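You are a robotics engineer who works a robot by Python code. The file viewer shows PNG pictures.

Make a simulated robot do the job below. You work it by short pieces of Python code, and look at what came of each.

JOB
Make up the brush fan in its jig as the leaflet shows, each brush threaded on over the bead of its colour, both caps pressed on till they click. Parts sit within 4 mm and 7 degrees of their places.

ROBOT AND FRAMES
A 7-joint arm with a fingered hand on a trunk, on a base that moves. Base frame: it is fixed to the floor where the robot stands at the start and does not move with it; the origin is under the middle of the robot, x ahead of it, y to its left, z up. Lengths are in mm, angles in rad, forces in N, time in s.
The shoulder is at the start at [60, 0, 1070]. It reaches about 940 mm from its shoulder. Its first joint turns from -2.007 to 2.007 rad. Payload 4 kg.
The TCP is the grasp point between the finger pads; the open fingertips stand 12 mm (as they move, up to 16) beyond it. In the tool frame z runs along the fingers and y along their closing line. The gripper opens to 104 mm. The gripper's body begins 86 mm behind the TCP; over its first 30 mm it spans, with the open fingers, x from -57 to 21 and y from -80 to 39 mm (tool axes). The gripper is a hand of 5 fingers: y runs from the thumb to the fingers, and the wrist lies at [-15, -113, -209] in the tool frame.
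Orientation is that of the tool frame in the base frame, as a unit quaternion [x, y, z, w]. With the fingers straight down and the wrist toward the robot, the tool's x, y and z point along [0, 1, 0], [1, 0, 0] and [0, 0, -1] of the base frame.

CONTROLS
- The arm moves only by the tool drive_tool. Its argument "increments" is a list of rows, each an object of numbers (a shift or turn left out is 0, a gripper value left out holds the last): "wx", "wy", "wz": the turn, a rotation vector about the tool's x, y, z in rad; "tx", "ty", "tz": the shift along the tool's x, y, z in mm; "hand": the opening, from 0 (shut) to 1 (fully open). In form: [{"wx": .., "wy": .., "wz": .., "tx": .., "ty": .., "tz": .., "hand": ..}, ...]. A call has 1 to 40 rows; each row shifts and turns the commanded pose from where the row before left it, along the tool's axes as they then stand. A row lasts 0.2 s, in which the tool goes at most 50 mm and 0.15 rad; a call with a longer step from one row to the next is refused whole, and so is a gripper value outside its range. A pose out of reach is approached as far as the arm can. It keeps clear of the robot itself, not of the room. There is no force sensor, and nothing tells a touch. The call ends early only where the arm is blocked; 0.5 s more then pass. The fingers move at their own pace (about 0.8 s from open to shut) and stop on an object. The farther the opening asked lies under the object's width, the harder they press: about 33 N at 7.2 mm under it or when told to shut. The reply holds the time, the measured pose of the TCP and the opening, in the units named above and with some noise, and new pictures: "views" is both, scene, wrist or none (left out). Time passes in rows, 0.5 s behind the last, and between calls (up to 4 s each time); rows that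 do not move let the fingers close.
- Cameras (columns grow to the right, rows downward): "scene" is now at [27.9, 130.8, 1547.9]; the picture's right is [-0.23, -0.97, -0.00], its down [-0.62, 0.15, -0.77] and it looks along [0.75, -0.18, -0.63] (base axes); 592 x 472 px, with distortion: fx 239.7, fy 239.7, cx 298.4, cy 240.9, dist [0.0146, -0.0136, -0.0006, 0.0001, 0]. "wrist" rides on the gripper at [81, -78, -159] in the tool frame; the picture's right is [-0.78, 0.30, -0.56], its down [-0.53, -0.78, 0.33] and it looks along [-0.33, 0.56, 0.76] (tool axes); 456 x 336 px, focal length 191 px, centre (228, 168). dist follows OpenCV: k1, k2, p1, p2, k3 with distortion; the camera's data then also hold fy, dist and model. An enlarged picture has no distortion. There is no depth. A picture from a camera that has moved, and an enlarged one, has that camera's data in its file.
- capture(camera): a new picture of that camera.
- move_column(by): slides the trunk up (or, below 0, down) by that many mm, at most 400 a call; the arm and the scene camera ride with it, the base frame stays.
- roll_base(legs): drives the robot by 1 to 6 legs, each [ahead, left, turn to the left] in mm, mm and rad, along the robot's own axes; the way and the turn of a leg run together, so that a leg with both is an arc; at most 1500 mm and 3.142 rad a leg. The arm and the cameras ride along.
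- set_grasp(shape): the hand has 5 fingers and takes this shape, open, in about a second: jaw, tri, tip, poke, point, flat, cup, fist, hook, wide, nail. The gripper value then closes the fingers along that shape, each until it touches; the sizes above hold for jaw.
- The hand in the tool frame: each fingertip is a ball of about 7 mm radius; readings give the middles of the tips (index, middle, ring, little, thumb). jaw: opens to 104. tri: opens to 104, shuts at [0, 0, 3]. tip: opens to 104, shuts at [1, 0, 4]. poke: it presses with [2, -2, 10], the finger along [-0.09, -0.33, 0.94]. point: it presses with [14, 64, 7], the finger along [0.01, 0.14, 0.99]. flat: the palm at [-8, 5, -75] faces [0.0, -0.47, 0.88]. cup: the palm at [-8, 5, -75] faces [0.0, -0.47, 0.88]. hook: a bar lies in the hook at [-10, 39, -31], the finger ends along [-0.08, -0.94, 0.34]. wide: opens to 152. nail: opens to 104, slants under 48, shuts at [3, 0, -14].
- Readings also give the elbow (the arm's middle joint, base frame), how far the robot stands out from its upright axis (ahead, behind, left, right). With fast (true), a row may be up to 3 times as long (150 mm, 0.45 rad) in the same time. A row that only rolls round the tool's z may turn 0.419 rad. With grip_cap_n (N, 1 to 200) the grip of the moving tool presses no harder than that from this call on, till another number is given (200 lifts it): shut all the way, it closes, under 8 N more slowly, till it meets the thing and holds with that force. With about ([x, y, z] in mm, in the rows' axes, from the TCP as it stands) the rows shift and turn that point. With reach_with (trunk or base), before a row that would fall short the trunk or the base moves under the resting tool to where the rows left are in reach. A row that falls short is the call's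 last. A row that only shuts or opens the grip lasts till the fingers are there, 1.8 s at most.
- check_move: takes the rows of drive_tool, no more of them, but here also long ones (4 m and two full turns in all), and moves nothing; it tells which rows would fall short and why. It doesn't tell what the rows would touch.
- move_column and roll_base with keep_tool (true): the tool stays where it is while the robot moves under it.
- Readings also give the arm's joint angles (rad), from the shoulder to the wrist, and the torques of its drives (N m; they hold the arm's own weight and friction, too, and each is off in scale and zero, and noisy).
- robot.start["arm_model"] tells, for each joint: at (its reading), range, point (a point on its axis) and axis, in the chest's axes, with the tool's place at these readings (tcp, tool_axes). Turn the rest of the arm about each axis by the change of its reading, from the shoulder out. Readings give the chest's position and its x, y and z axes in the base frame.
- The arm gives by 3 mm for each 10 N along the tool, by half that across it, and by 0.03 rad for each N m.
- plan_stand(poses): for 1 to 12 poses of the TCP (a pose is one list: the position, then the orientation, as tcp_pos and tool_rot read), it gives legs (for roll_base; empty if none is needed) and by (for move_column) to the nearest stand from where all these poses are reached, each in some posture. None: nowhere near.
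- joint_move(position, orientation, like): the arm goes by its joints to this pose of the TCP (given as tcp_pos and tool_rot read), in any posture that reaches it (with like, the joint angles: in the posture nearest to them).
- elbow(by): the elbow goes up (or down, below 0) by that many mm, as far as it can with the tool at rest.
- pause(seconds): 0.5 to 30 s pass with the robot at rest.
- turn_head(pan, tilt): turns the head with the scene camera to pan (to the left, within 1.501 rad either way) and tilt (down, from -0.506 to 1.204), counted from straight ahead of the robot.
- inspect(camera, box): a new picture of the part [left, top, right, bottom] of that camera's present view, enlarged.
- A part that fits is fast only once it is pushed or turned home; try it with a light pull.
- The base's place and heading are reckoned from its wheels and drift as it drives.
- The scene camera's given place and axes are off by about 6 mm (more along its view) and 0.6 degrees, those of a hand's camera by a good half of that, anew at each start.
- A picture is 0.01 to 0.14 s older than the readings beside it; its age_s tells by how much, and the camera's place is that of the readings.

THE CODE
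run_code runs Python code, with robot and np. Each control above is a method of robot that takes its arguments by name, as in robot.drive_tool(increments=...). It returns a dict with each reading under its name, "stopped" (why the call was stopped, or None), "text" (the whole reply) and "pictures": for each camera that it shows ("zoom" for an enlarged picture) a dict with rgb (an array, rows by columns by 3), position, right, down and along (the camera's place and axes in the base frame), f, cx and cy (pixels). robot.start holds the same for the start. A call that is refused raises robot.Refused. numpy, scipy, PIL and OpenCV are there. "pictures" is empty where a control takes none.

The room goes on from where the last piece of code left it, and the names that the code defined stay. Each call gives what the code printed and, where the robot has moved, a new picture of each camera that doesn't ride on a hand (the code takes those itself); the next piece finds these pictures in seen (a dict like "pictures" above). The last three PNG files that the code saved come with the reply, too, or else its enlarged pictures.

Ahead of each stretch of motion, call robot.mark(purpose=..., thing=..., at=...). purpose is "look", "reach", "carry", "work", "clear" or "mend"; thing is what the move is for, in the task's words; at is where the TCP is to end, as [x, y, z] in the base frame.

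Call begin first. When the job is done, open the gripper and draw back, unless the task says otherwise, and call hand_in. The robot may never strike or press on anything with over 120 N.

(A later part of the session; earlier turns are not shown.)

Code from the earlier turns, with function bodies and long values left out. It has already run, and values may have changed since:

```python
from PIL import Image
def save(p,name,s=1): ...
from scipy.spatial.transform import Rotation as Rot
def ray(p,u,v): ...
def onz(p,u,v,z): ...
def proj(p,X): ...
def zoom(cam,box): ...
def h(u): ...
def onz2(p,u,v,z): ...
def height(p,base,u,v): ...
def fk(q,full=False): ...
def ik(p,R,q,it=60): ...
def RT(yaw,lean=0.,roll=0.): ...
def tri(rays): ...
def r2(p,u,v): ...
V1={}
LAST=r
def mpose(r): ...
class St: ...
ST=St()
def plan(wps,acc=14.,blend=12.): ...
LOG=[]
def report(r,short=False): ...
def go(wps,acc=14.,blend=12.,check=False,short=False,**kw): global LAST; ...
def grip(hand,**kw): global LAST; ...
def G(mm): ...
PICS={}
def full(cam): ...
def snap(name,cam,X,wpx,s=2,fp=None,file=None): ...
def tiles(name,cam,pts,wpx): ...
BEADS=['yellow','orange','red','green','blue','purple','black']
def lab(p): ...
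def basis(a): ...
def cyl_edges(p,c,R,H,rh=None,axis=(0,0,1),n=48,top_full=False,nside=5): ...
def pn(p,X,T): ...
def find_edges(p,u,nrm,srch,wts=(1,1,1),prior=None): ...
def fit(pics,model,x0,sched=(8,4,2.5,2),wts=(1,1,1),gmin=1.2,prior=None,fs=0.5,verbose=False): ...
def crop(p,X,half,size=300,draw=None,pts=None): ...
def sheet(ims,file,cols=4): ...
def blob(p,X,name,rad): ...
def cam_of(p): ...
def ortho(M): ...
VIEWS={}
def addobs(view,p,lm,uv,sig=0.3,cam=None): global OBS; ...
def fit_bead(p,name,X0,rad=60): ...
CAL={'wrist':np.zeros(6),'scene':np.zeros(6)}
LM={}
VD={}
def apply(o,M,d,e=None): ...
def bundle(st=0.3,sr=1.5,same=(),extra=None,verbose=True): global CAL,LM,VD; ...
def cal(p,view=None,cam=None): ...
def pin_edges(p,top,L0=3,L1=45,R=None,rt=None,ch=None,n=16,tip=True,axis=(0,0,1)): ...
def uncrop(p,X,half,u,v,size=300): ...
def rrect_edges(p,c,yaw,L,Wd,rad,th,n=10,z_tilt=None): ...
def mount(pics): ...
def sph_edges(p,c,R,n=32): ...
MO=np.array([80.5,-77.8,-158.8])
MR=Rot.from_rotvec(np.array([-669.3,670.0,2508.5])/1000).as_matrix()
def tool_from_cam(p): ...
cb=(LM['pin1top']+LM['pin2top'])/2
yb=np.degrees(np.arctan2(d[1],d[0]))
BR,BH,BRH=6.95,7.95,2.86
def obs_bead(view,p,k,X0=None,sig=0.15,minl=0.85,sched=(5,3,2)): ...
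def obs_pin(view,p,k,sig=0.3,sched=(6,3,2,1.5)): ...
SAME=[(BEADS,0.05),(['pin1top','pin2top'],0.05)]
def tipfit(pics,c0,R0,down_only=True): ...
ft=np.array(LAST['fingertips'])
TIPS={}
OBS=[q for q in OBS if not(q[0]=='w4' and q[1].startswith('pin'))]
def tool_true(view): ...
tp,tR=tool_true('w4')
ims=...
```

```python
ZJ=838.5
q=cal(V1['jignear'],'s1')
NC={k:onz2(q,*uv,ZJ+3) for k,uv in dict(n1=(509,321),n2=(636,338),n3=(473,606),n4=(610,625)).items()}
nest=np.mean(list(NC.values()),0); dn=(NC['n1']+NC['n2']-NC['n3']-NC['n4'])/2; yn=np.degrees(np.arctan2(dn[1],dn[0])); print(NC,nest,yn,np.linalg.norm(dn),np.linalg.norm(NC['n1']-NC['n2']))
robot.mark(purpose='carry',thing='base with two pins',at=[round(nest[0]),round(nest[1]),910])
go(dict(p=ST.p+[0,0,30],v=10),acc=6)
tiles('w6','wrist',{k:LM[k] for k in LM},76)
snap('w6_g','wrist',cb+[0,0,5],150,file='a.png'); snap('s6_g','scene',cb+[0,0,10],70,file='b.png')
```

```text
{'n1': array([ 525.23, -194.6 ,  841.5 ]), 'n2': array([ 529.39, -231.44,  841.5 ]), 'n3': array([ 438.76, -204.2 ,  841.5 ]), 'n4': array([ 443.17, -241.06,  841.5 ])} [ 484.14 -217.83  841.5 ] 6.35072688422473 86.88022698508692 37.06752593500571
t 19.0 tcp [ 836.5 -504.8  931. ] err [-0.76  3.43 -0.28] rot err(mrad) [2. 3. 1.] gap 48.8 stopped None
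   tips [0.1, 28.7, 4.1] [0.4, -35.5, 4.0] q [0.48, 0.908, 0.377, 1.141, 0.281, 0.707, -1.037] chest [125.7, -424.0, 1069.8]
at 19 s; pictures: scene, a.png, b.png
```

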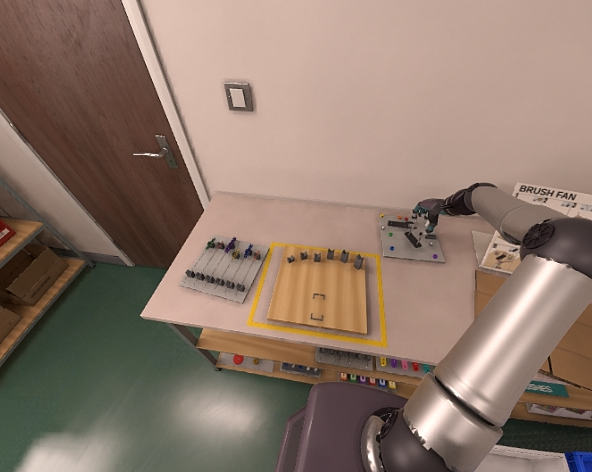

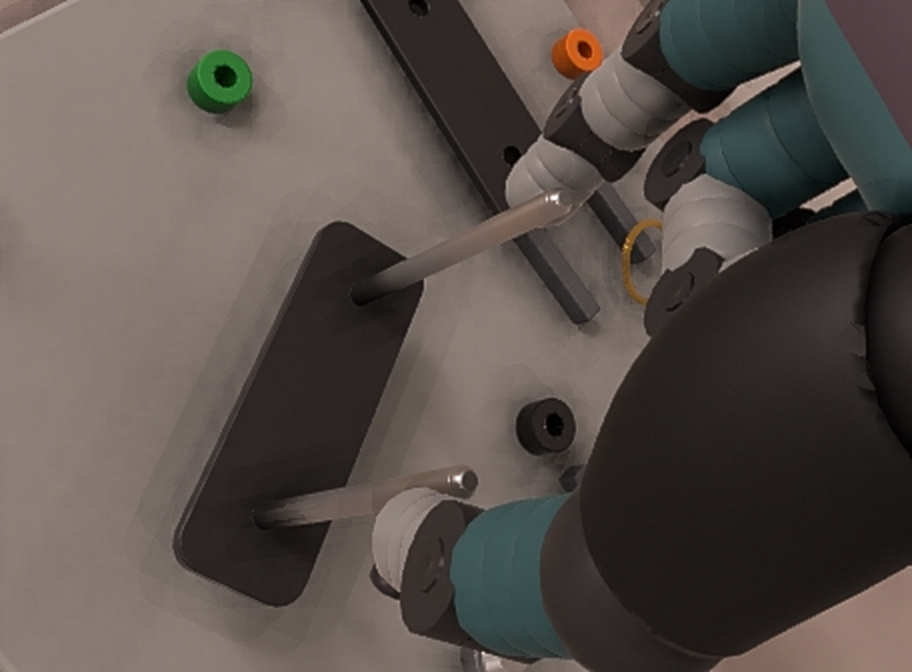

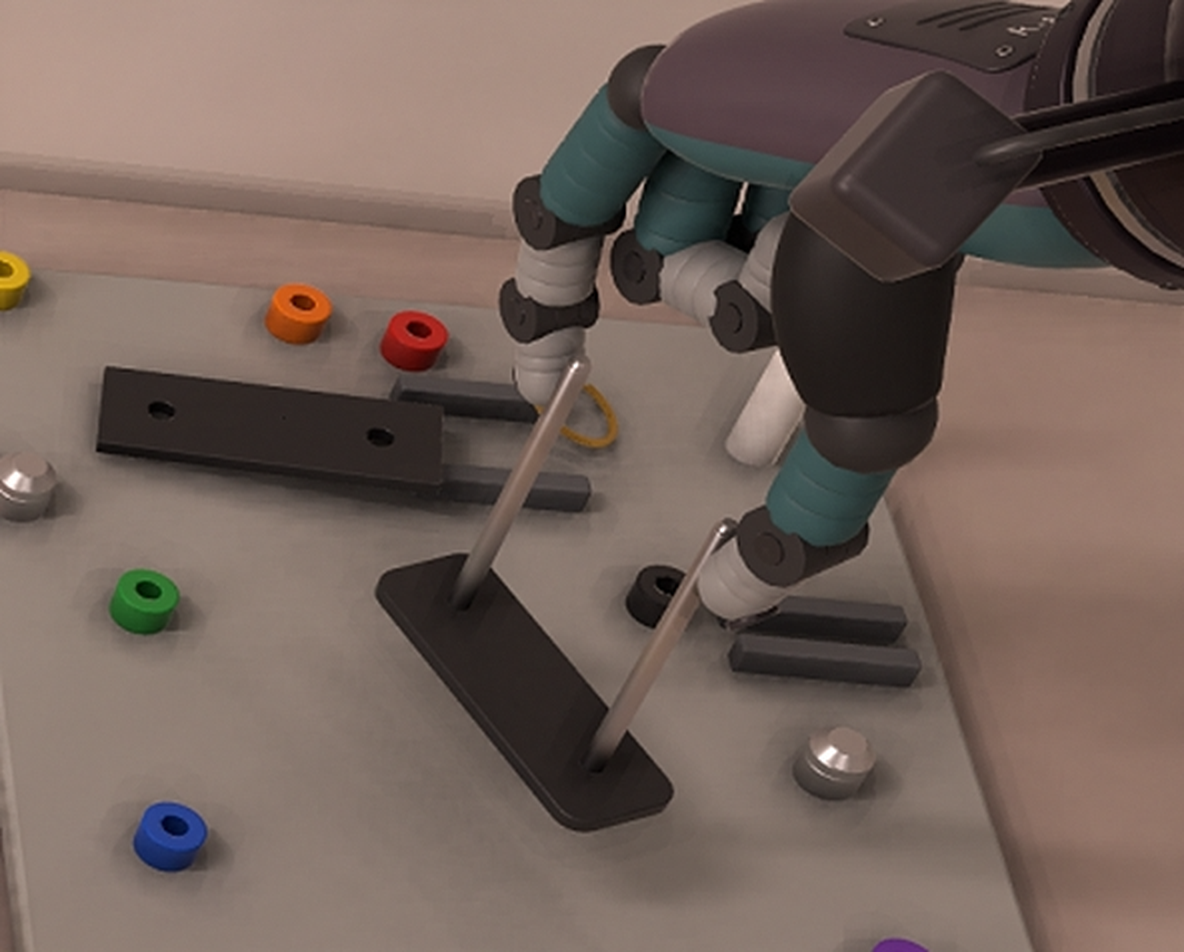

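```python
for k in BEADS:
    for v in ('w5','w6'):
        if v+'_'+k in PICS and (v,k) not in [('w5','red'),('w6','red'),('w5','black'),('w5','orange')]: obs_bead(v,PICS[v+'_'+k],k)
    if k!='black': obs_bead('s6',PICS['s6_g'],k)
path=[dict(p=[815,-490,1000],v=30),dict(p=[560,-285,1000],R=RT(12),v=35)]
go(path+[dict(p=[487,-220,940],R=RT(yn))],check=True)
go(path,acc=10,blend=20)
snap('w7_n','wrist',nest,130,file='a.png'); snap('w7_v','wrist',[650,-200,860],260,file='b.png'); save(full('wrist'),'c.png',2)
```

```text
17 rows
every row is in reach
fingertips at the last pose, as now bent (base frame): [[515.0, -214.0, 937.0], [485.0, -227.0, 1001.0], [485.0, -244.0, 1007.0], [485.0, -255.0, 1012.0], [450.0, -222.0, 939.0]]
t 36.8 tcp [ 559.4 -282.7 1001.7] err [-0.6  2.3  1.7] rot err(mrad) [-3.  3.  6.] gap 48.6 stopped None
   tips [0.1, 28.7, 4.1] [-0.7, -35.7, 3.4] q [-0.148, 0.016, 0.204, 2.194, -0.304, 0.307, 0.405] chest [123.6, -422.5, 1069.8]
at 37 s; pictures: scene, a.png, b.png, c.png
```

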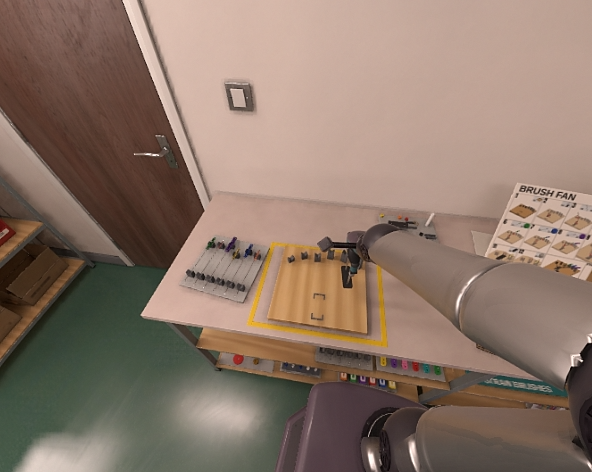

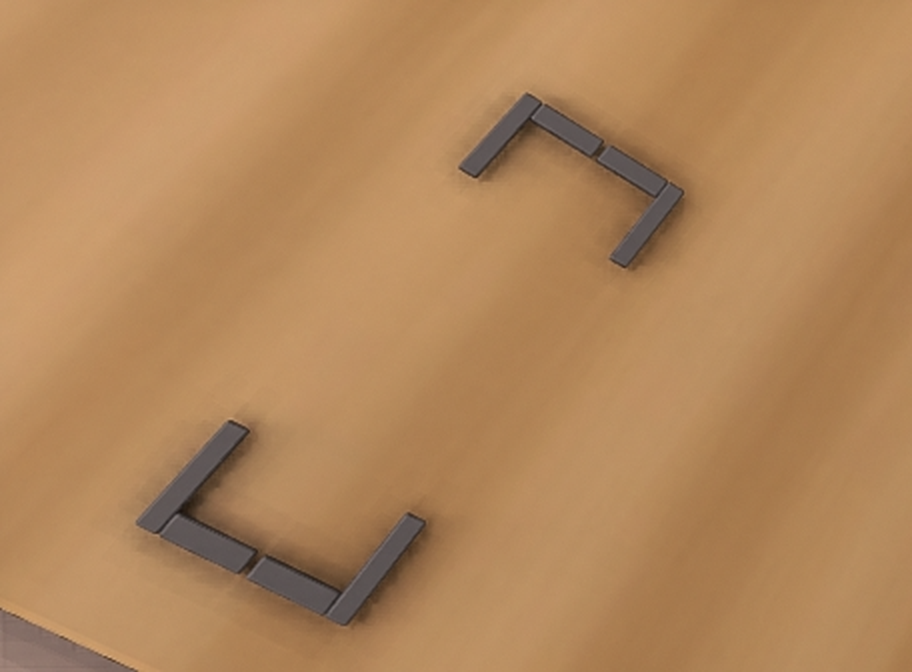

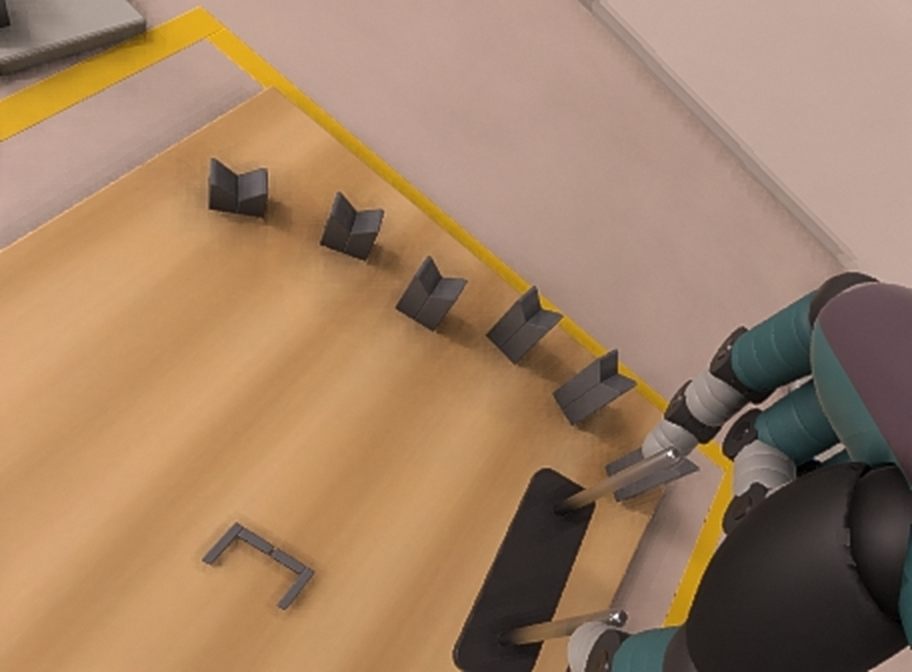

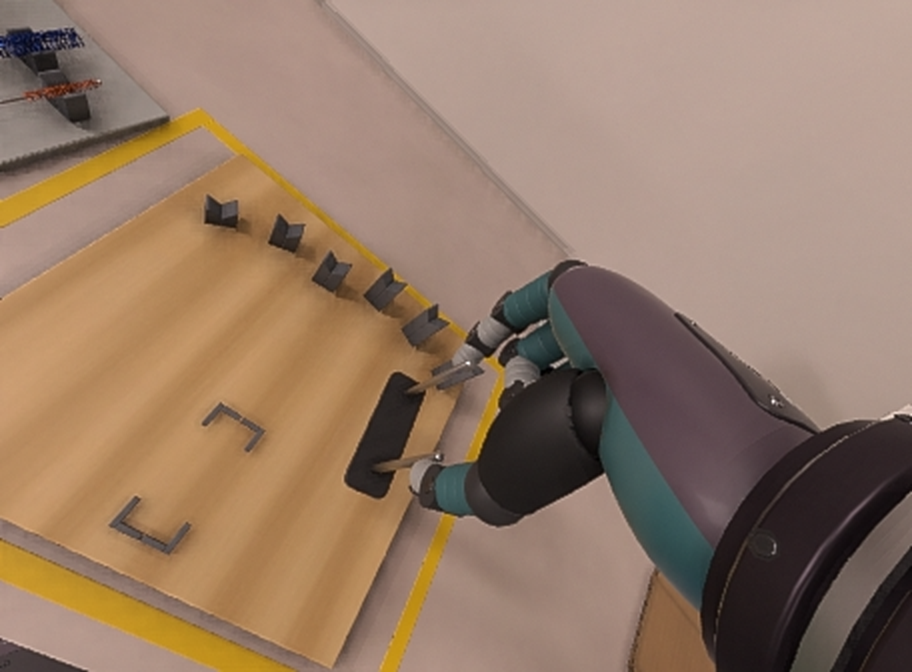

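```python
def box_sil(p,c,ex,ey,hx,hy,hz,n=(6,6),skip=()):
    """outline of an upright box whose top face's middle is c"""
    X=[];T=[]
    for i,(nx,hl,tx,ht,m) in enumerate([(ex,hx,ey,hy,n[1]),(-ex,hx,-ey,hy,n[1]),(ey,hy,-ex,hx,n[0]),(-ey,hy,ex,hx,n[0])]):
        if i in skip or m==0: continue
        t=np.linspace(-1,1,m)*(ht-0.8); Q=c+nx*hl+np.outer(t,tx); near=(np.array(p['position'])-Q)@nx>0
        X.append(Q-np.outer(near*hz,[0,0,1.])); T.append(np.tile(tx,(m,1)))
    return np.vstack(X),np.vstack(T)
def nest_edges(p,c,yaw,L,Wd,t,a,hz,inner=True):
    ex=np.array([np.cos(yaw),np.sin(yaw),0]); ey=np.array([-ex[1],ex[0],0]); X=[];T=[]
    for sx in (1,-1):
        for sy in (1,-1):
            sk=[] if inner else [3 if sy>0 else 2]
            x,tt=box_sil(p,c+ex*sx*(L/2-t-(a-t)/2-1)+ey*sy*(Wd/2-t/2),ex,ey,(a-t)/2-1,t/2,hz,(6,0),skip=sk); X.append(x);T.append(tt)
            sk=[] if inner else [1 if sx>0 else 0]
            x,tt=box_sil(p,c+ex*sx*(L/2-t/2)+ey*sy*(Wd/4-t/2),ex,ey,t/2,Wd/4-t/2-2,hz,(0,5),skip=sk); X.append(x);T.append(tt)
    return np.vstack(X),np.vstack(T)
bundle(0.7,2.0,same=SAME,verbose=False)
V1['jignear']['cam']='scene'
a=cal(PICS['w7_n']); b=cal(V1['jignear'],'s1')
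for k,uv,uv2 in [('n1',(529,93),(509,321)),('n2',(685,191),(636,338)),('n3',(136,521),(473,606)),('n4',(346,622),(610,625))]: print(k,tri([r2(a,*uv),r2(b,*uv2)]))
md=lambda x,p: nest_edges(p,x[:3],x[3],x[4],x[5],x[6],18,x[7])
c=np.mean([tri([r2(a,*uv),r2(b,*uv2)])[0] for uv,uv2 in [((529,93),(509,321)),((685,191),(636,338)),((136,521),(473,606)),((346,622),(610,625))]],0)
xn,inf=fit([a,b],md,np.r_[c,np.radians(yn),87,37,3.5,2],sched=(4,2.5,2)); print(xn,np.degrees(xn[3]),inf['med'],inf['inl'],inf['n'])
sheet([crop(p,xn[:3],hh,600,draw=md(xn,p)[0]) for p,hh in ((a,170),(b,90))],'a.png',2)
```

```text
n1 (array([ 523.29, -194.96,  845.1 ]), [0.43, 0.43])
n2 (array([ 527.32, -231.09,  844.94]), [0.94, 0.94])
n3 (array([ 437.82, -203.99,  843.78]), [0.88, 0.88])
n4 (array([ 442.04, -240.38,  843.73]), [1.23, 1.23])
[ 482.4  -217.55  845.48    0.11   86.37   38.2     4.05    2.12] 6.176978257391872 0.22849236309943338 145 170
at 37 s; pictures: a.png
```

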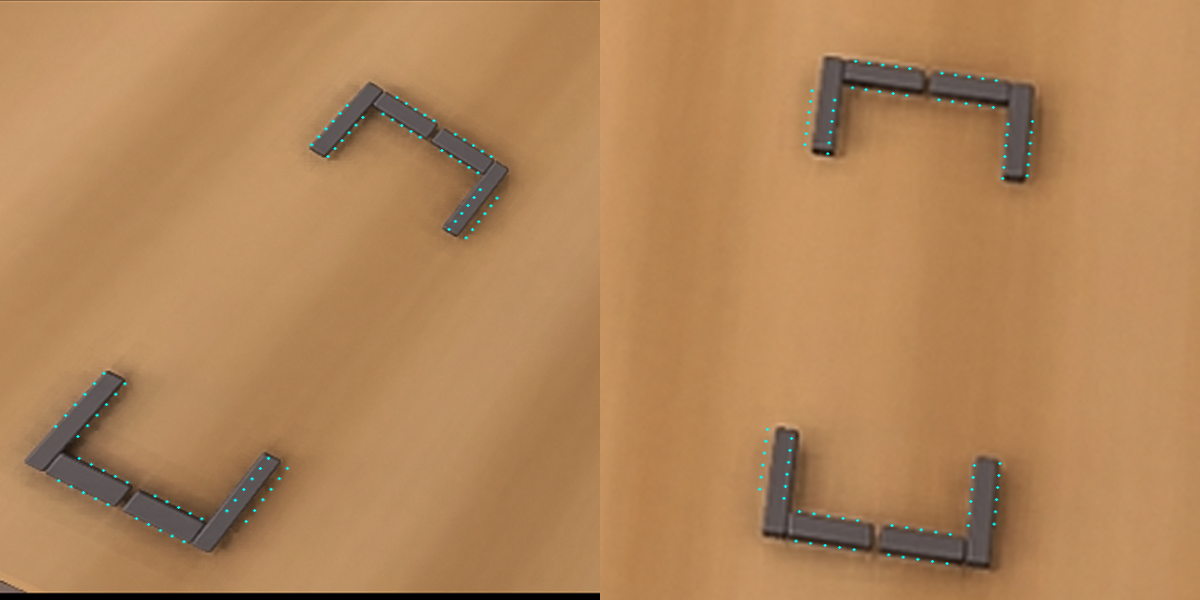

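```python
def nest_corners(c,yaw,L,Wd):
    ex=np.array([np.cos(yaw),np.sin(yaw),0]); ey=np.array([-ex[1],ex[0],0])
    return {'n1':c+ex*L/2+ey*Wd/2,'n2':c+ex*L/2-ey*Wd/2,'n3':c-ex*L/2+ey*Wd/2,'n4':c-ex*L/2-ey*Wd/2}
ims=[]
for v,p,uvs in [('w7',PICS['w7_n'],[(529,93),(685,191),(136,521),(346,622)]),('s1',V1['jignear'],[(509,321),(636,338),(473,606),(610,625)])]:
    q=cal(p,v); c=np.mean([onz2(q,*uv,843) for uv in uvs],0)
    md=lambda x,p: nest_edges(p,np.array([x[0],x[1],843]),x[2],x[3],x[4],x[5],18,x[6])
    x,inf=fit([q],md,np.r_[c[:2],np.radians(6.2),87,37,3.8,2],sched=(3,2,1.5)); print(v,x,np.degrees(x[2]),inf['med'],inf['inl'],inf['n'])
    ims.append(crop(q,[x[0],x[1],843],170 if v=='w7' else 90,600,draw=md(x,q)[0]))
    for k,X in nest_corners(np.array([x[0],x[1],843]),x[2],x[3]*1.0,x[4]).items(): addobs(v,p,k,proj(q,X),0.3)
sheet(ims,'a.png',2)
NEST=['n1','n2','n3','n4']; SAME=[(BEADS,0.05),(['pin1top','pin2top'],0.05),(NEST,0.03)]
bundle(0.7,2.0,same=SAME)
```

```text
w7 [ 482.45 -216.69    0.11   86.94   36.89    4.01    2.42] 6.12931714781207 0.049127750849890676 88 88
s1 [ 483.7  -218.07    0.11   87.08   37.16    4.16    1.98] 6.289831716118367 0.049869626436663 88 88
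wrist [-0.55  0.8   2.33  2.23  0.39 -1.97] +- [1.64 1.64 2.43 1.5  1.57 1.73]
scene [-0.82 -6.57 -6.57 -5.57 -6.33 -2.04] +- [1.68 1.97 2.56 1.44 1.79 1.84]
rms 0.31069790853580725
   s1 [-0.08  0.11  0.08 -0.17  0.22  0.11]
   s3 [-0.15 -0.02 -0.01 -0.08  0.25 -0.03]
   s4 [ 0.19 -0.05  0.08  0.16  0.18  0.15]
   s6 [0.12 0.01 0.01 0.13 0.09 0.2 ]
   w1 [ 0.04 -0.08  0.04 -0.02 -0.45  0.54]
   w2 [-0.52  0.19 -0.47 -1.93  0.71  1.07]
   w3 [-1.77 -0.18  0.26 -0.06  1.29 -1.49]
   w4 [ 0.88 -0.04 -0.32  0.76 -1.17 -1.2 ]
   w5 [ 0.95 -0.02 -0.32  0.7  -0.83 -0.47]
   w6 [-0.39  0.33  0.32  0.57  0.73  0.94]
   w7 [ 0.39 -0.25  0.31 -0.25 -0.31  1.28]
   black [ 899.22 -549.25  836.85] +- [1.89 1.83 2.57]
   blue [ 794.25 -438.67  836.85] +- [1.71 1.66 2.57]
   green [ 866.25 -431.6   836.84] +- [1.76 1.72 2.57]
   n1 [ 526.07 -194.09  841.14] +- [1.75 1.52 3.14]
   n2 [ 530.15 -230.99  841.14] +- [1.79 1.49 3.14]
   n3 [ 439.27 -203.71  841.14] +- [1.6  1.5  3.14]
   n4 [ 443.34 -240.59  841.14] +- [1.63 1.48 3.14]
   orange [ 976.97 -466.82  836.85] +- [1.92 1.84 2.57]
   pin1top [ 857.6  -491.85  909.29] +- [1.8  1.73 2.55]
   pin2top [ 815.25 -518.6   909.29] +- [1.79 1.72 2.55]
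   purple [ 795.55 -592.34  836.86] +- [1.85 1.77 2.57]
   red [ 974.26 -494.6   836.85] +- [1.94 1.86 2.57]
   yellow [ 970.05 -393.6   836.86] +- [1.85 1.8  2.57]
at 37 s; pictures: a.png
```

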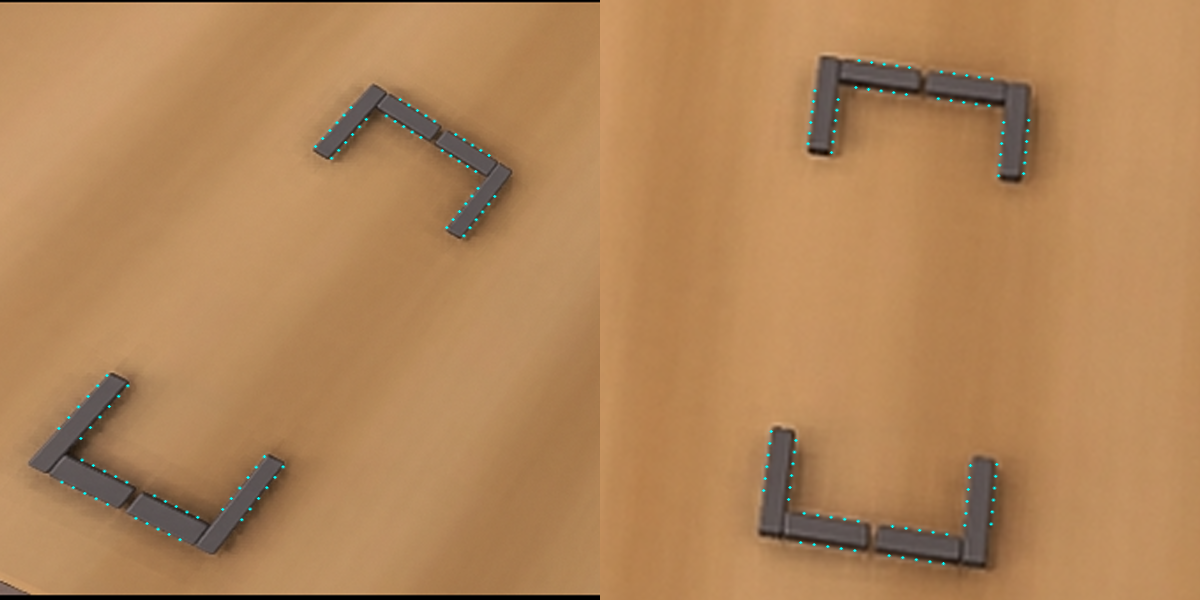

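```python
BL,BW,BT,PH=78.,28.,3.4,80.4   # base plate; pin tops over its bottom
def plate_edges(p,c,Rm,L,Wd,rad,th,n=10):
    ex,ey,ez=Rm.T; X=[];T=[];N=[]
    for nx,hl,tx,ht,m in [(ex,L/2,ey,Wd/2,n),(-ex,L/2,-ey,Wd/2,n),(ey,Wd/2,-ex,L/2,n*2),(-ey,Wd/2,ex,L/2,n*2)]:
        t=np.linspace(-1,1,m)*(ht-rad-0.7); X.append(c+nx*hl+np.outer(t,tx)); T.append(np.tile(tx,(m,1))); N.append(np.tile(nx,(m,1)))
    X,T,N=map(np.vstack,(X,T,N)); near=((np.array(p['position'])-X)*N).sum(1)>0
    return X-np.outer(near*th,ez),T
def Rz(a): return Rot.from_rotvec([0,0,a]).as_matrix()
def poseR(x): return Rot.from_rotvec([x[4],x[5],0]).as_matrix()@Rz(x[3])
def base_edges(x,p,L0=3,L1=60):
    """x: middle of the bottom face, yaw, tilt about x, y"""
    Rm=poseR(x); c=np.array(x[:3]); X,T=plate_edges(p,c+Rm[:,2]*BT,Rm,BL,BW,5,BT); Xs=[X];Ts=[T]
    for s in (1,-1):
        a,b=pin_edges(p,c+Rm@[25*s,0,PH],L0=L0,L1=L1,axis=Rm[:,2]); Xs.append(a);Ts.append(b)
    return np.vstack(Xs),np.vstack(Ts)
def pose_x(c,Rm):
    ez=Rm[:,2]; ax=np.cross([0,0,1.],ez); n=np.linalg.norm(ax); w=ax/(n+1e-12)*np.arcsin(min(n,1)); Rr=Rot.from_rotvec(w).as_matrix().T@Rm
    return np.r_[c,np.arctan2(Rr[1,0],Rr[0,0]),w[:2]]
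tp,tR=tool_true('w6'); x0=np.r_[tp+tR@[1.2,-4,72.3],np.radians(yb),0,0]
ps=[cal(PICS['w6_g'],'w6'),cal(PICS['s6_g'],'s6')]
x,inf=fit(ps,base_edges,x0,sched=(8,4,2.5,1.5),gmin=0.7); print(x[:3],np.degrees(x[3:]),inf['med'],inf['inl'],inf['n'])
HB=(tR.T@(x[:3]-tp),tR.T@poseR(x)); print(HB)
ims=[crop(p,base_edges(x,p)[0],hh,500,draw=base_edges(x,p)[0]) for p,hh in zip(ps,(130,140))]
tp,tR=tool_true('w7'); q=cal(snap('w7_g','wrist',tp+tR@[0,0,45],130),'w7')
x,inf=fit([q],base_edges,pose_x(tp+tR@HB[0],tR@HB[1]),sched=(5,2.5,1.5),gmin=0.7); print(x[:3],np.degrees(x[3:]),inf['med'],inf['inl'],inf['n'])
HB=(tR.T@(x[:3]-tp),tR.T@poseR(x)); print(HB,'off',tp-ST.p,Rot.from_matrix(tR@ST.R.T).as_rotvec()*1000)
ims.append(crop(q,base_edges(x,q)[0],150,500,draw=base_edges(x,q)[0])); sheet(ims,'a.png',3)
```

```text
[ 833.29 -505.77  858.24] [32.38  0.12 -0.02] 0.21192254126891974 294 295
(array([ 1.64, -2.2 , 72.6 ]), array([[ 0.,  1., -0.],
       [ 1., -0., -0.],
       [-0., -0., -1.]]))
[ 556.79 -283.6   927.14] [13.33 -0.51  0.15] 0.16946533058700625 142 144
(array([ 0.69, -1.87, 73.66]), array([[ 0.02,  1.  ,  0.  ],
       [ 1.  , -0.02,  0.  ],
       [ 0.  ,  0.  , -1.  ]])) off [-1.23  1.41  0.8 ] [-3.84  0.    6.96]
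at 37 s; pictures: a.png
```

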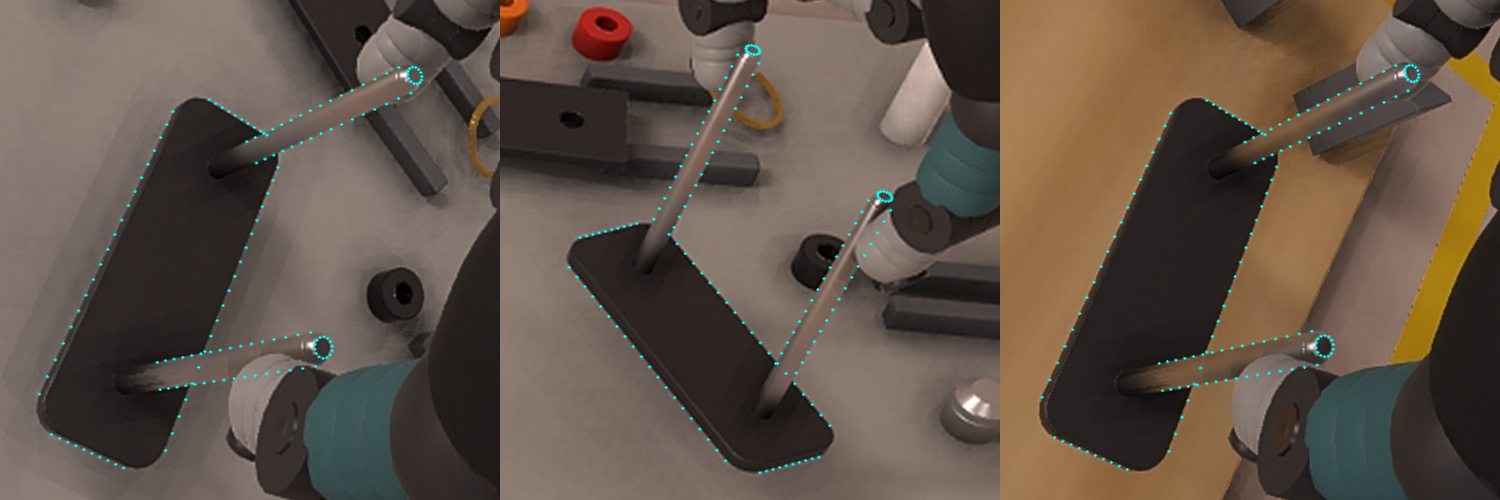

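```python
def nest_pose():
    c=np.mean([LM[k] for k in NEST],0); d=LM['n1']+LM['n2']-LM['n3']-LM['n4']; return c,np.arctan2(d[1],d[0])
nc,ny=nest_pose()
def cmd_for(view,x_now,c_goal,R_goal):
    """commanded pose that takes a held thing from its measured pose to the goal"""
    dR=R_goal@poseR(x_now).T; tp,tR=tool_true(view)
    p_new=np.array(c_goal)+dR@(tp-np.array(x_now[:3])); return ST.p+(p_new-tp),dR@ST.R
pg,Rg=cmd_for('w7',x,[nc[0],nc[1],nc[2]+9],Rz(ny))
Rg=RT(np.degrees(np.arctan2(Rg[1,1],Rg[0,1]))); print(pg)
go([dict(p=pg+[8,-7,35],R=Rg,v=30),dict(p=pg,v=12)],acc=9,blend=10)
snap('w8_g','wrist',nc+[0,0,25],130,file='a.png'); snap('s8_g','scene',nc+[0,0,30],80,file='b.png')
```

```text
[ 487.63 -219.61  923.  ]
t 43.8 tcp [ 486.7 -217.6  925.9] err [-0.93  2.01  2.9 ] rot err(mrad) [ 0. -3.  5.] gap 48.8 stopped None
   tips [0.1, 28.7, 4.1] [-0.7, -35.7, 3.4] q [-0.438, 0.159, 0.321, 2.351, -1.368, 0.436, 1.887] chest [123.6, -422.3, 1069.8]
at 44 s; pictures: scene, a.png, b.png
```

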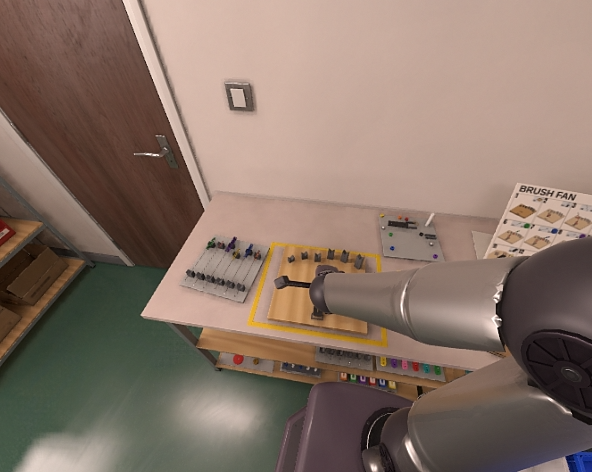

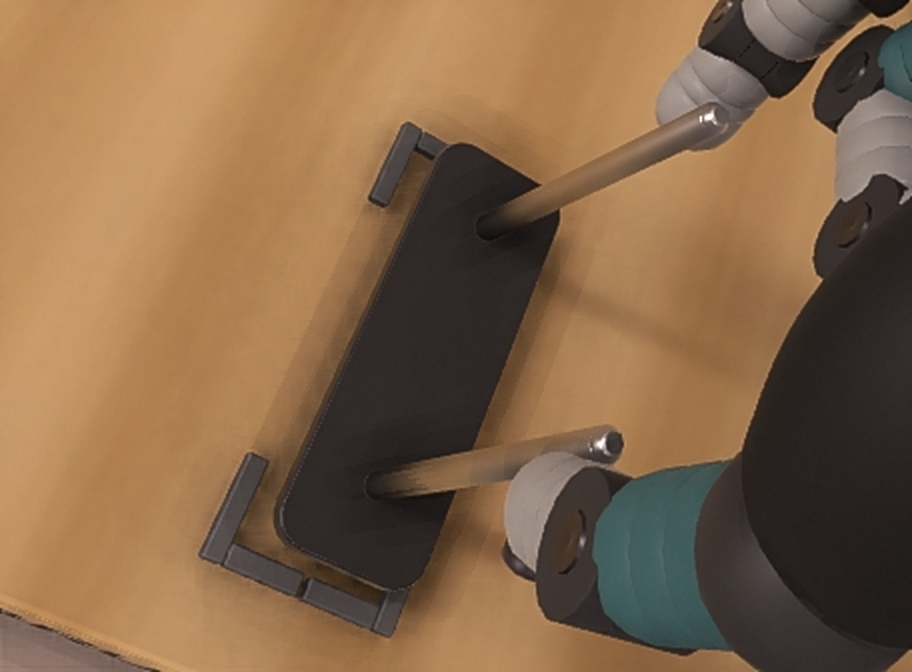

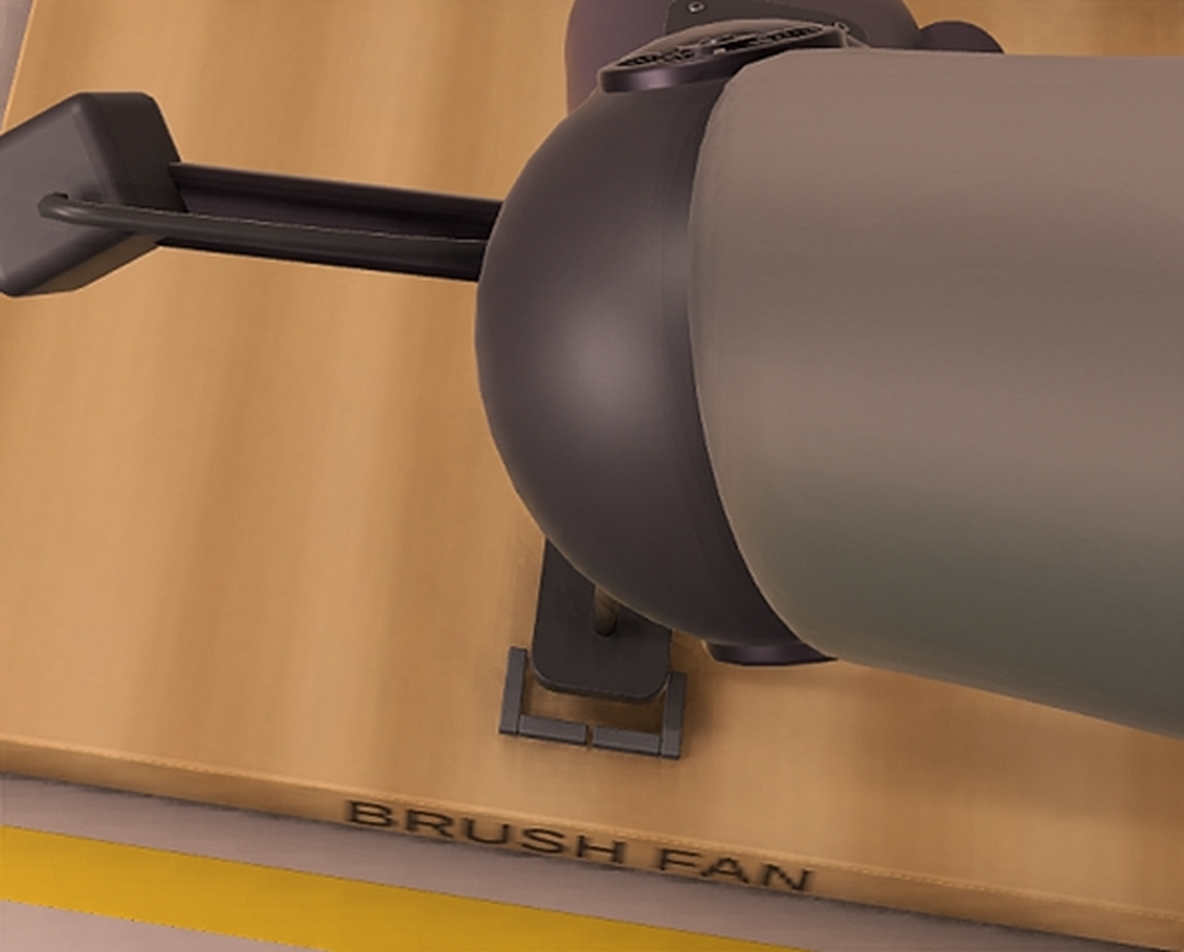

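```python
NL,NW,NT,NH=87.2,37.2,4.05,2.3
def occl_plate(p,X,c,Rm,L,Wd,m=1.0):
    o=np.array(p['position']); d=X-o; n=Rm[:,2]; out=np.zeros(len(X),bool)
    for dz in (0,BT):
        t=((c+n*dz-o)@n)/(d@n); Q=(o+d*t[:,None]-c)@Rm; out|=(np.abs(Q[:,0])<L/2+m)&(np.abs(Q[:,1])<Wd/2+m)&(t<1)
    return out
def fit_nest(q,keepfn,sched=(8,4,2.5,1.5),wz=0.3):
    c,y=nest_pose(); X,T=nest_edges(q,c,y,NL,NW,NT,18,NH); k=keepfn(X)
    def md(x,p):
        X,T=nest_edges(p,x[:3],x[3],NL,NW,NT,18,NH); return X[k],T[k]
    x,inf=fit([q],md,np.r_[c,y],sched=sched,prior=lambda x:np.r_[(x[2]-c[2])*wz,(x[3]-y)*60]); return x,inf,md
p=PICS['w8_g']; o,M=cam_of(p); VIEWS['w8']=('wrist',o,ortho(M)); VD['w8']=np.zeros(6)
tp,tR=tool_true('w8'); q=cal(p,'w8')
xb,inf=fit([q],base_edges,pose_x(tp+tR@HB[0],tR@HB[1]),sched=(5,2.5,1.5),gmin=0.7); print(xb[:3],np.degrees(xb[3:]),inf['med'],inf['inl'],inf['n'])
xn,inf,md=fit_nest(q,lambda X:~occl_plate(q,X,xb[:3],poseR(xb),BL,BW)); print(xn[:3],np.degrees(xn[3]),inf['med'],inf['inl'],inf['n'])
ims=[crop(q,base_edges(xb,q)[0],160,600,draw=np.vstack([base_edges(xb,q)[0],md(xn,q)[0]]))]
for k,X in nest_corners(xn[:3],xn[3],NL,NW).items():
    if k!='n2': addobs('w8',p,k,proj(q,X),0.3)
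p2=PICS['s8_g']; q2=cal(p2)
xn2,inf,md2=fit_nest(q2,lambda X:(X[:,0]<452),sched=(3,2,1.5),wz=3); print(xn2[:3],np.degrees(xn2[3]),inf['med'],inf['inl'],inf['n'])
for k,X in nest_corners(xn2[:3],xn2[3],NL,NW).items():
    if k in('n3','n4'): addobs('s8',p2,k,proj(q2,X),0.3)
bundle(0.7,2.0,same=SAME,verbose=False); nc,ny=nest_pose(); print(nc,np.degrees(ny),CAL,VD['w8'])
q=cal(p,'w8'); q2=cal(p2,'s8'); q2['mask']=lambda e:(e[:,1]>e[:,0]*0+312)|((e[:,1]>285)&(e[:,0]<275))
tp,tR=tool_true('w8')
for ps in ([q],[q,q2]):
    xb,inf=fit(ps,base_edges,pose_x(tp+tR@HB[0],tR@HB[1]),sched=(5,2.5,1.5),gmin=0.7); print(xb[:3],np.degrees(xb[3:]),inf['med'],inf['inl'],inf['n'],'rel',xb[:3]-nc,tR.T@(xb[:3]-tp))
ims.append(crop(q2,nc+[-30,0,5],70,600,draw=np.vstack([base_edges(xb,q2)[0],md2(np.r_[nc,ny],q2)[0]]))); sheet(ims,'a.png',2)
```

```text
[ 484.49 -217.8   853.24] [ 6.27 -0.26 -0.23] 0.1937199607809913 146 147
[ 484.36 -217.52  842.33] 6.404019412942863 0.13877499305673316 48 48
[ 484.83 -217.34  841.14] 6.106671545133082 0.1409723785184059 31 31
[ 484.32 -217.39  842.05] 6.3276443949533245 {'wrist': array([-0.57,  0.85,  2.25,  2.06,  0.31, -1.63]), 'scene': array([-0.84, -6.63, -6.47, -5.67, -6.21, -1.97])} [ 0.08  0.01 -0.3   0.32 -0.38 -0.99]
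[ 484.43 -217.69  853.01] [ 6.19 -0.23 -0.23] 0.19520035304150535 147 147 rel [ 0.11 -0.3  10.96] [ 1.12 -2.   73.05]
[ 484.53 -217.75  852.87] [ 6.24 -0.23 -0.25] 0.18778255517111173 166 167 rel [ 0.21 -0.36 10.83] [ 1.05 -1.9  73.18]
at 44 s; pictures: a.png
```

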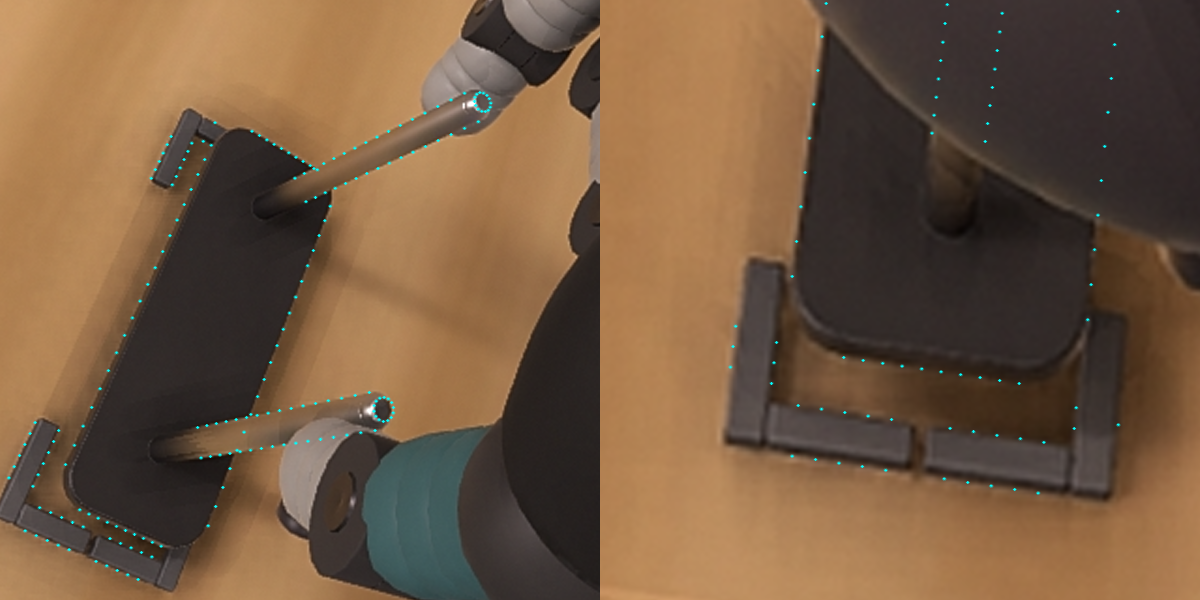

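```python
def newview(view,p):
    o,M=cam_of(p); VIEWS[view]=(p['cam'],o,ortho(M)); VD[view]=np.zeros(6)
def shift_view(view,dX,dyaw=0.,about=None):
    """move the view so that what it measured at X+dX lies at X"""
    VD[view]=VD[view].copy(); VD[view][:3]-=dX
def meas_base(view):
    p=snap(view+'_g','wrist',nc+[0,0,25],130); newview(view,p); tp,tR=tool_true(view); q=cal(p,view)
    xb,inf=fit([q],base_edges,pose_x(tp+tR@HB[0],tR@HB[1]),sched=(4,2.5,1.5),gmin=0.7)
    xn,inf2,md=fit_nest(q,lambda X:~occl_plate(q,X,xb[:3],poseR(xb),BL,BW,1.5),sched=(5,3,1.5),wz=0.5)
    print('base',xb[:3],np.degrees(xb[3:]),inf['inl'],inf['n'],'nest',xn[:3],np.degrees(xn[3]),inf2['inl'],inf2['n'],'rel',xb[:3]-xn[:3],'in hand',tR.T@(xb[:3]-tp))
    sheet([crop(q,base_edges(xb,q)[0],170,600,draw=np.vstack([base_edges(xb,q)[0],md(xn,q)[0]])),crop(q,base_edges(xb,q)[0],170,600)],'a.png',2)
    return xb,xn
HB=(tR.T@(xb[:3]-tp),tR.T@poseR(xb))
go(dict(p=ST.p+[-0.2,0.35,-9.8],v=5),acc=3)
xb,xn=meas_base('w9'); snap('s9_g','scene',nc+[-30,0,0],40,file='b.png',s=1)
```

```text
t 46.3 tcp [ 486.7 -217.1  915.4] err [-0.73  2.16  2.2 ] rot err(mrad) [ 0. -3.  5.] gap 48.8 stopped None
   tips [0.1, 28.7, 4.1] [-0.7, -35.7, 3.4] q [-0.452, 0.195, 0.312, 2.358, -1.464, 0.44, 1.988] chest [123.6, -422.3, 1069.8]
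base [ 483.54 -215.35  843.63] [6.38 0.38 0.12] 141 147 nest [ 484.24 -216.52  842.7 ] 6.23007567234759 45 45 rel [-0.7   1.17  0.92] in hand [ 1.84 -2.34 72.79]
at 46 s; pictures: scene, a.png, b.png
```

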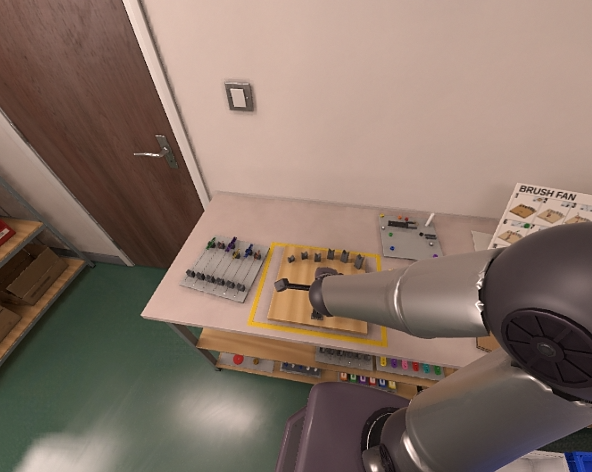

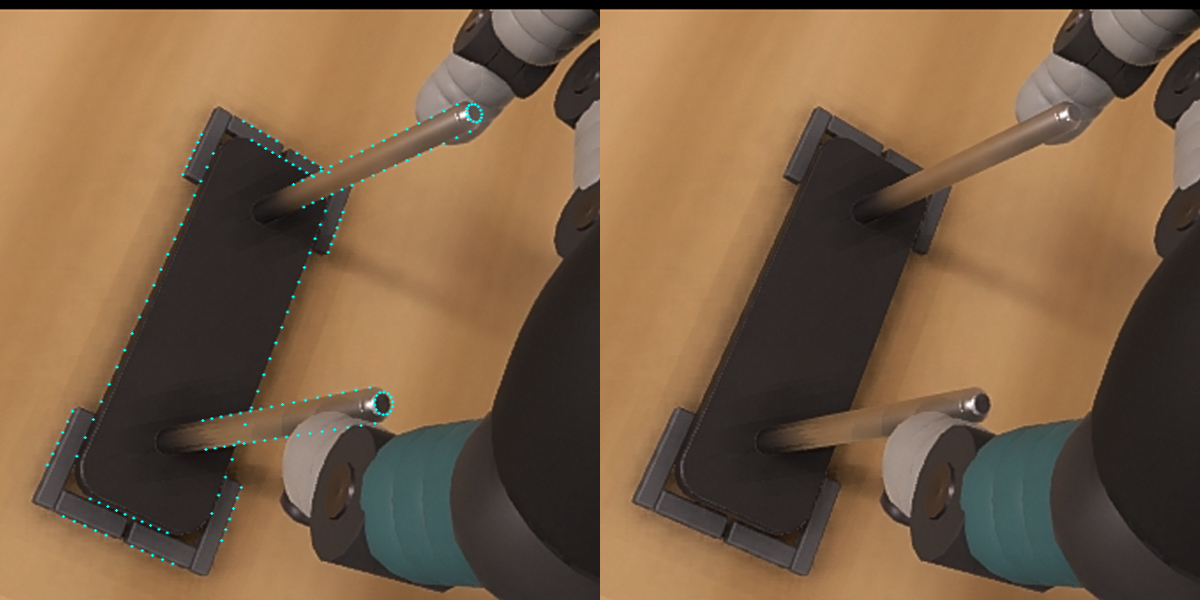

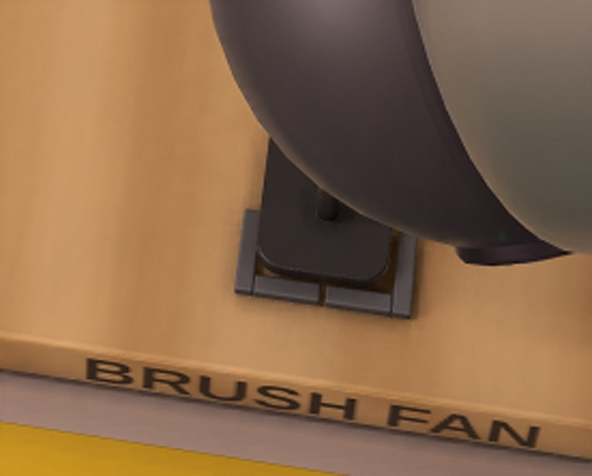

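```python
go(dict(p=ST.p+[0.1,-0.3,-3.6],v=2),acc=2)
xb,xn=meas_base('w10'); snap('s10_g','scene',nc+[-30,0,0],40,file='b.png',s=1)
q=cal(PICS['w10_g'],'w10'); tp,tR=tool_true('w10')
def pins_only(x,p):
    Rm=poseR(x); c=np.array(x[:3]); o=[pin_edges(p,c+Rm@[25*s,0,PH],L0=3,L1=60,axis=Rm[:,2]) for s in (1,-1)]; return np.vstack([a for a,b in o]),np.vstack([b for a,b in o])
for v in ('w8','w9','w10'):
    q=cal(PICS[v+'_g'],v); tp,tR=tool_true(v); x0=pose_x(tp+tR@HB[0],tR@HB[1])
    x,inf=fit([q],pins_only,x0,sched=(2.5,1.5),gmin=0.7,prior=lambda x:(x-x0)*[0.1,0.1,0.1,10,10,10]); print(v,tR.T@(x[:3]-tp),np.degrees(x[3:]-x0[3:]))
```

```text
t 47.2 tcp [ 486.7 -217.   913.8] err [-0.83  2.56  4.2 ] rot err(mrad) [ 3. -3.  6.] gap 48.8 stopped None
   tips [0.1, 28.7, 4.1] [-1.0, -36.4, 3.2] q [-0.452, 0.201, 0.309, 2.36, -1.484, 0.438, 2.005] chest [123.4, -422.6, 1069.9]
base [ 484.77 -214.22  840.82] [6.69 1.69 0.08] 142 147 nest [ 485.23 -215.65  841.11] 6.473726316560569 62 66 rel [-0.46  1.43 -0.29] in hand [ 2.9  -2.42 72.09]
w8 [ 0.94 -1.79 72.67] [ 0.   -0.21 -0.25]
w9 [ 1.4  -1.91 72.74] [ 0.3   0.2  -0.15]
w10 [ 3.57 -3.1  73.28] [0.07 2.21 1.02]
at 47 s; pictures: scene, a.png, b.png
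```

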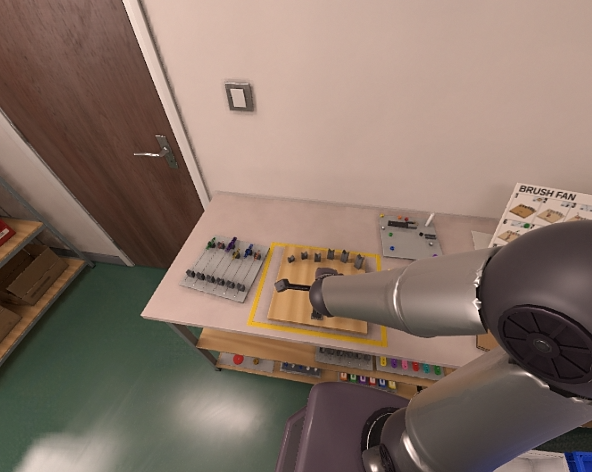

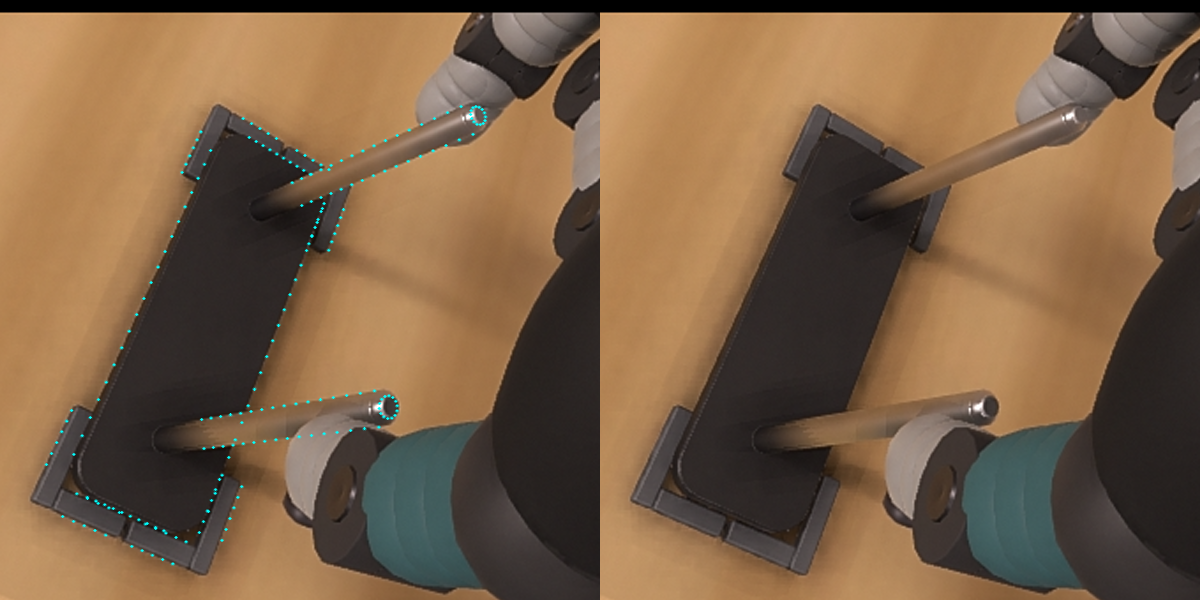

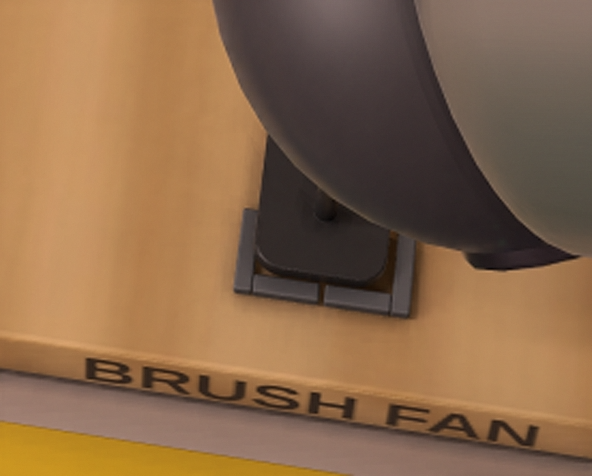

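```python
a=snap('w10_a','wrist',nc+[-35,-3,0],50); b=snap('w10_b','wrist',nc+[35,3,0],50); c=snap('s10_c','scene',nc+[-35,-3,0],20)
def bright(im,g=0.6): return (255*(im/255.)**g).astype(np.uint8)
for p,f in ((a,'a.png'),(b,'b.png'),(c,'c.png')): Image.fromarray(bright(p['rgb'])).resize((p['rgb'].shape[1]*2,p['rgb'].shape[0]*2),Image.LANCZOS).save(f)
print(LAST['joint torques'],[l[3]['joint torques'] for l in LOG[-3:]])
```

```text
[-0.36, -4.54, 0.38, -3.36, -0.16, -0.03, 0.08] [[-0.34, -5.51, -0.19, -4.87, -0.39, 0.23, 0.08], [-0.08, -5.47, -0.07, -4.31, -0.34, 0.25, 0.12], [-0.36, -4.54, 0.38, -3.36, -0.16, -0.03, 0.08]]
at 47 s; pictures: a.png, b.png, c.png
```

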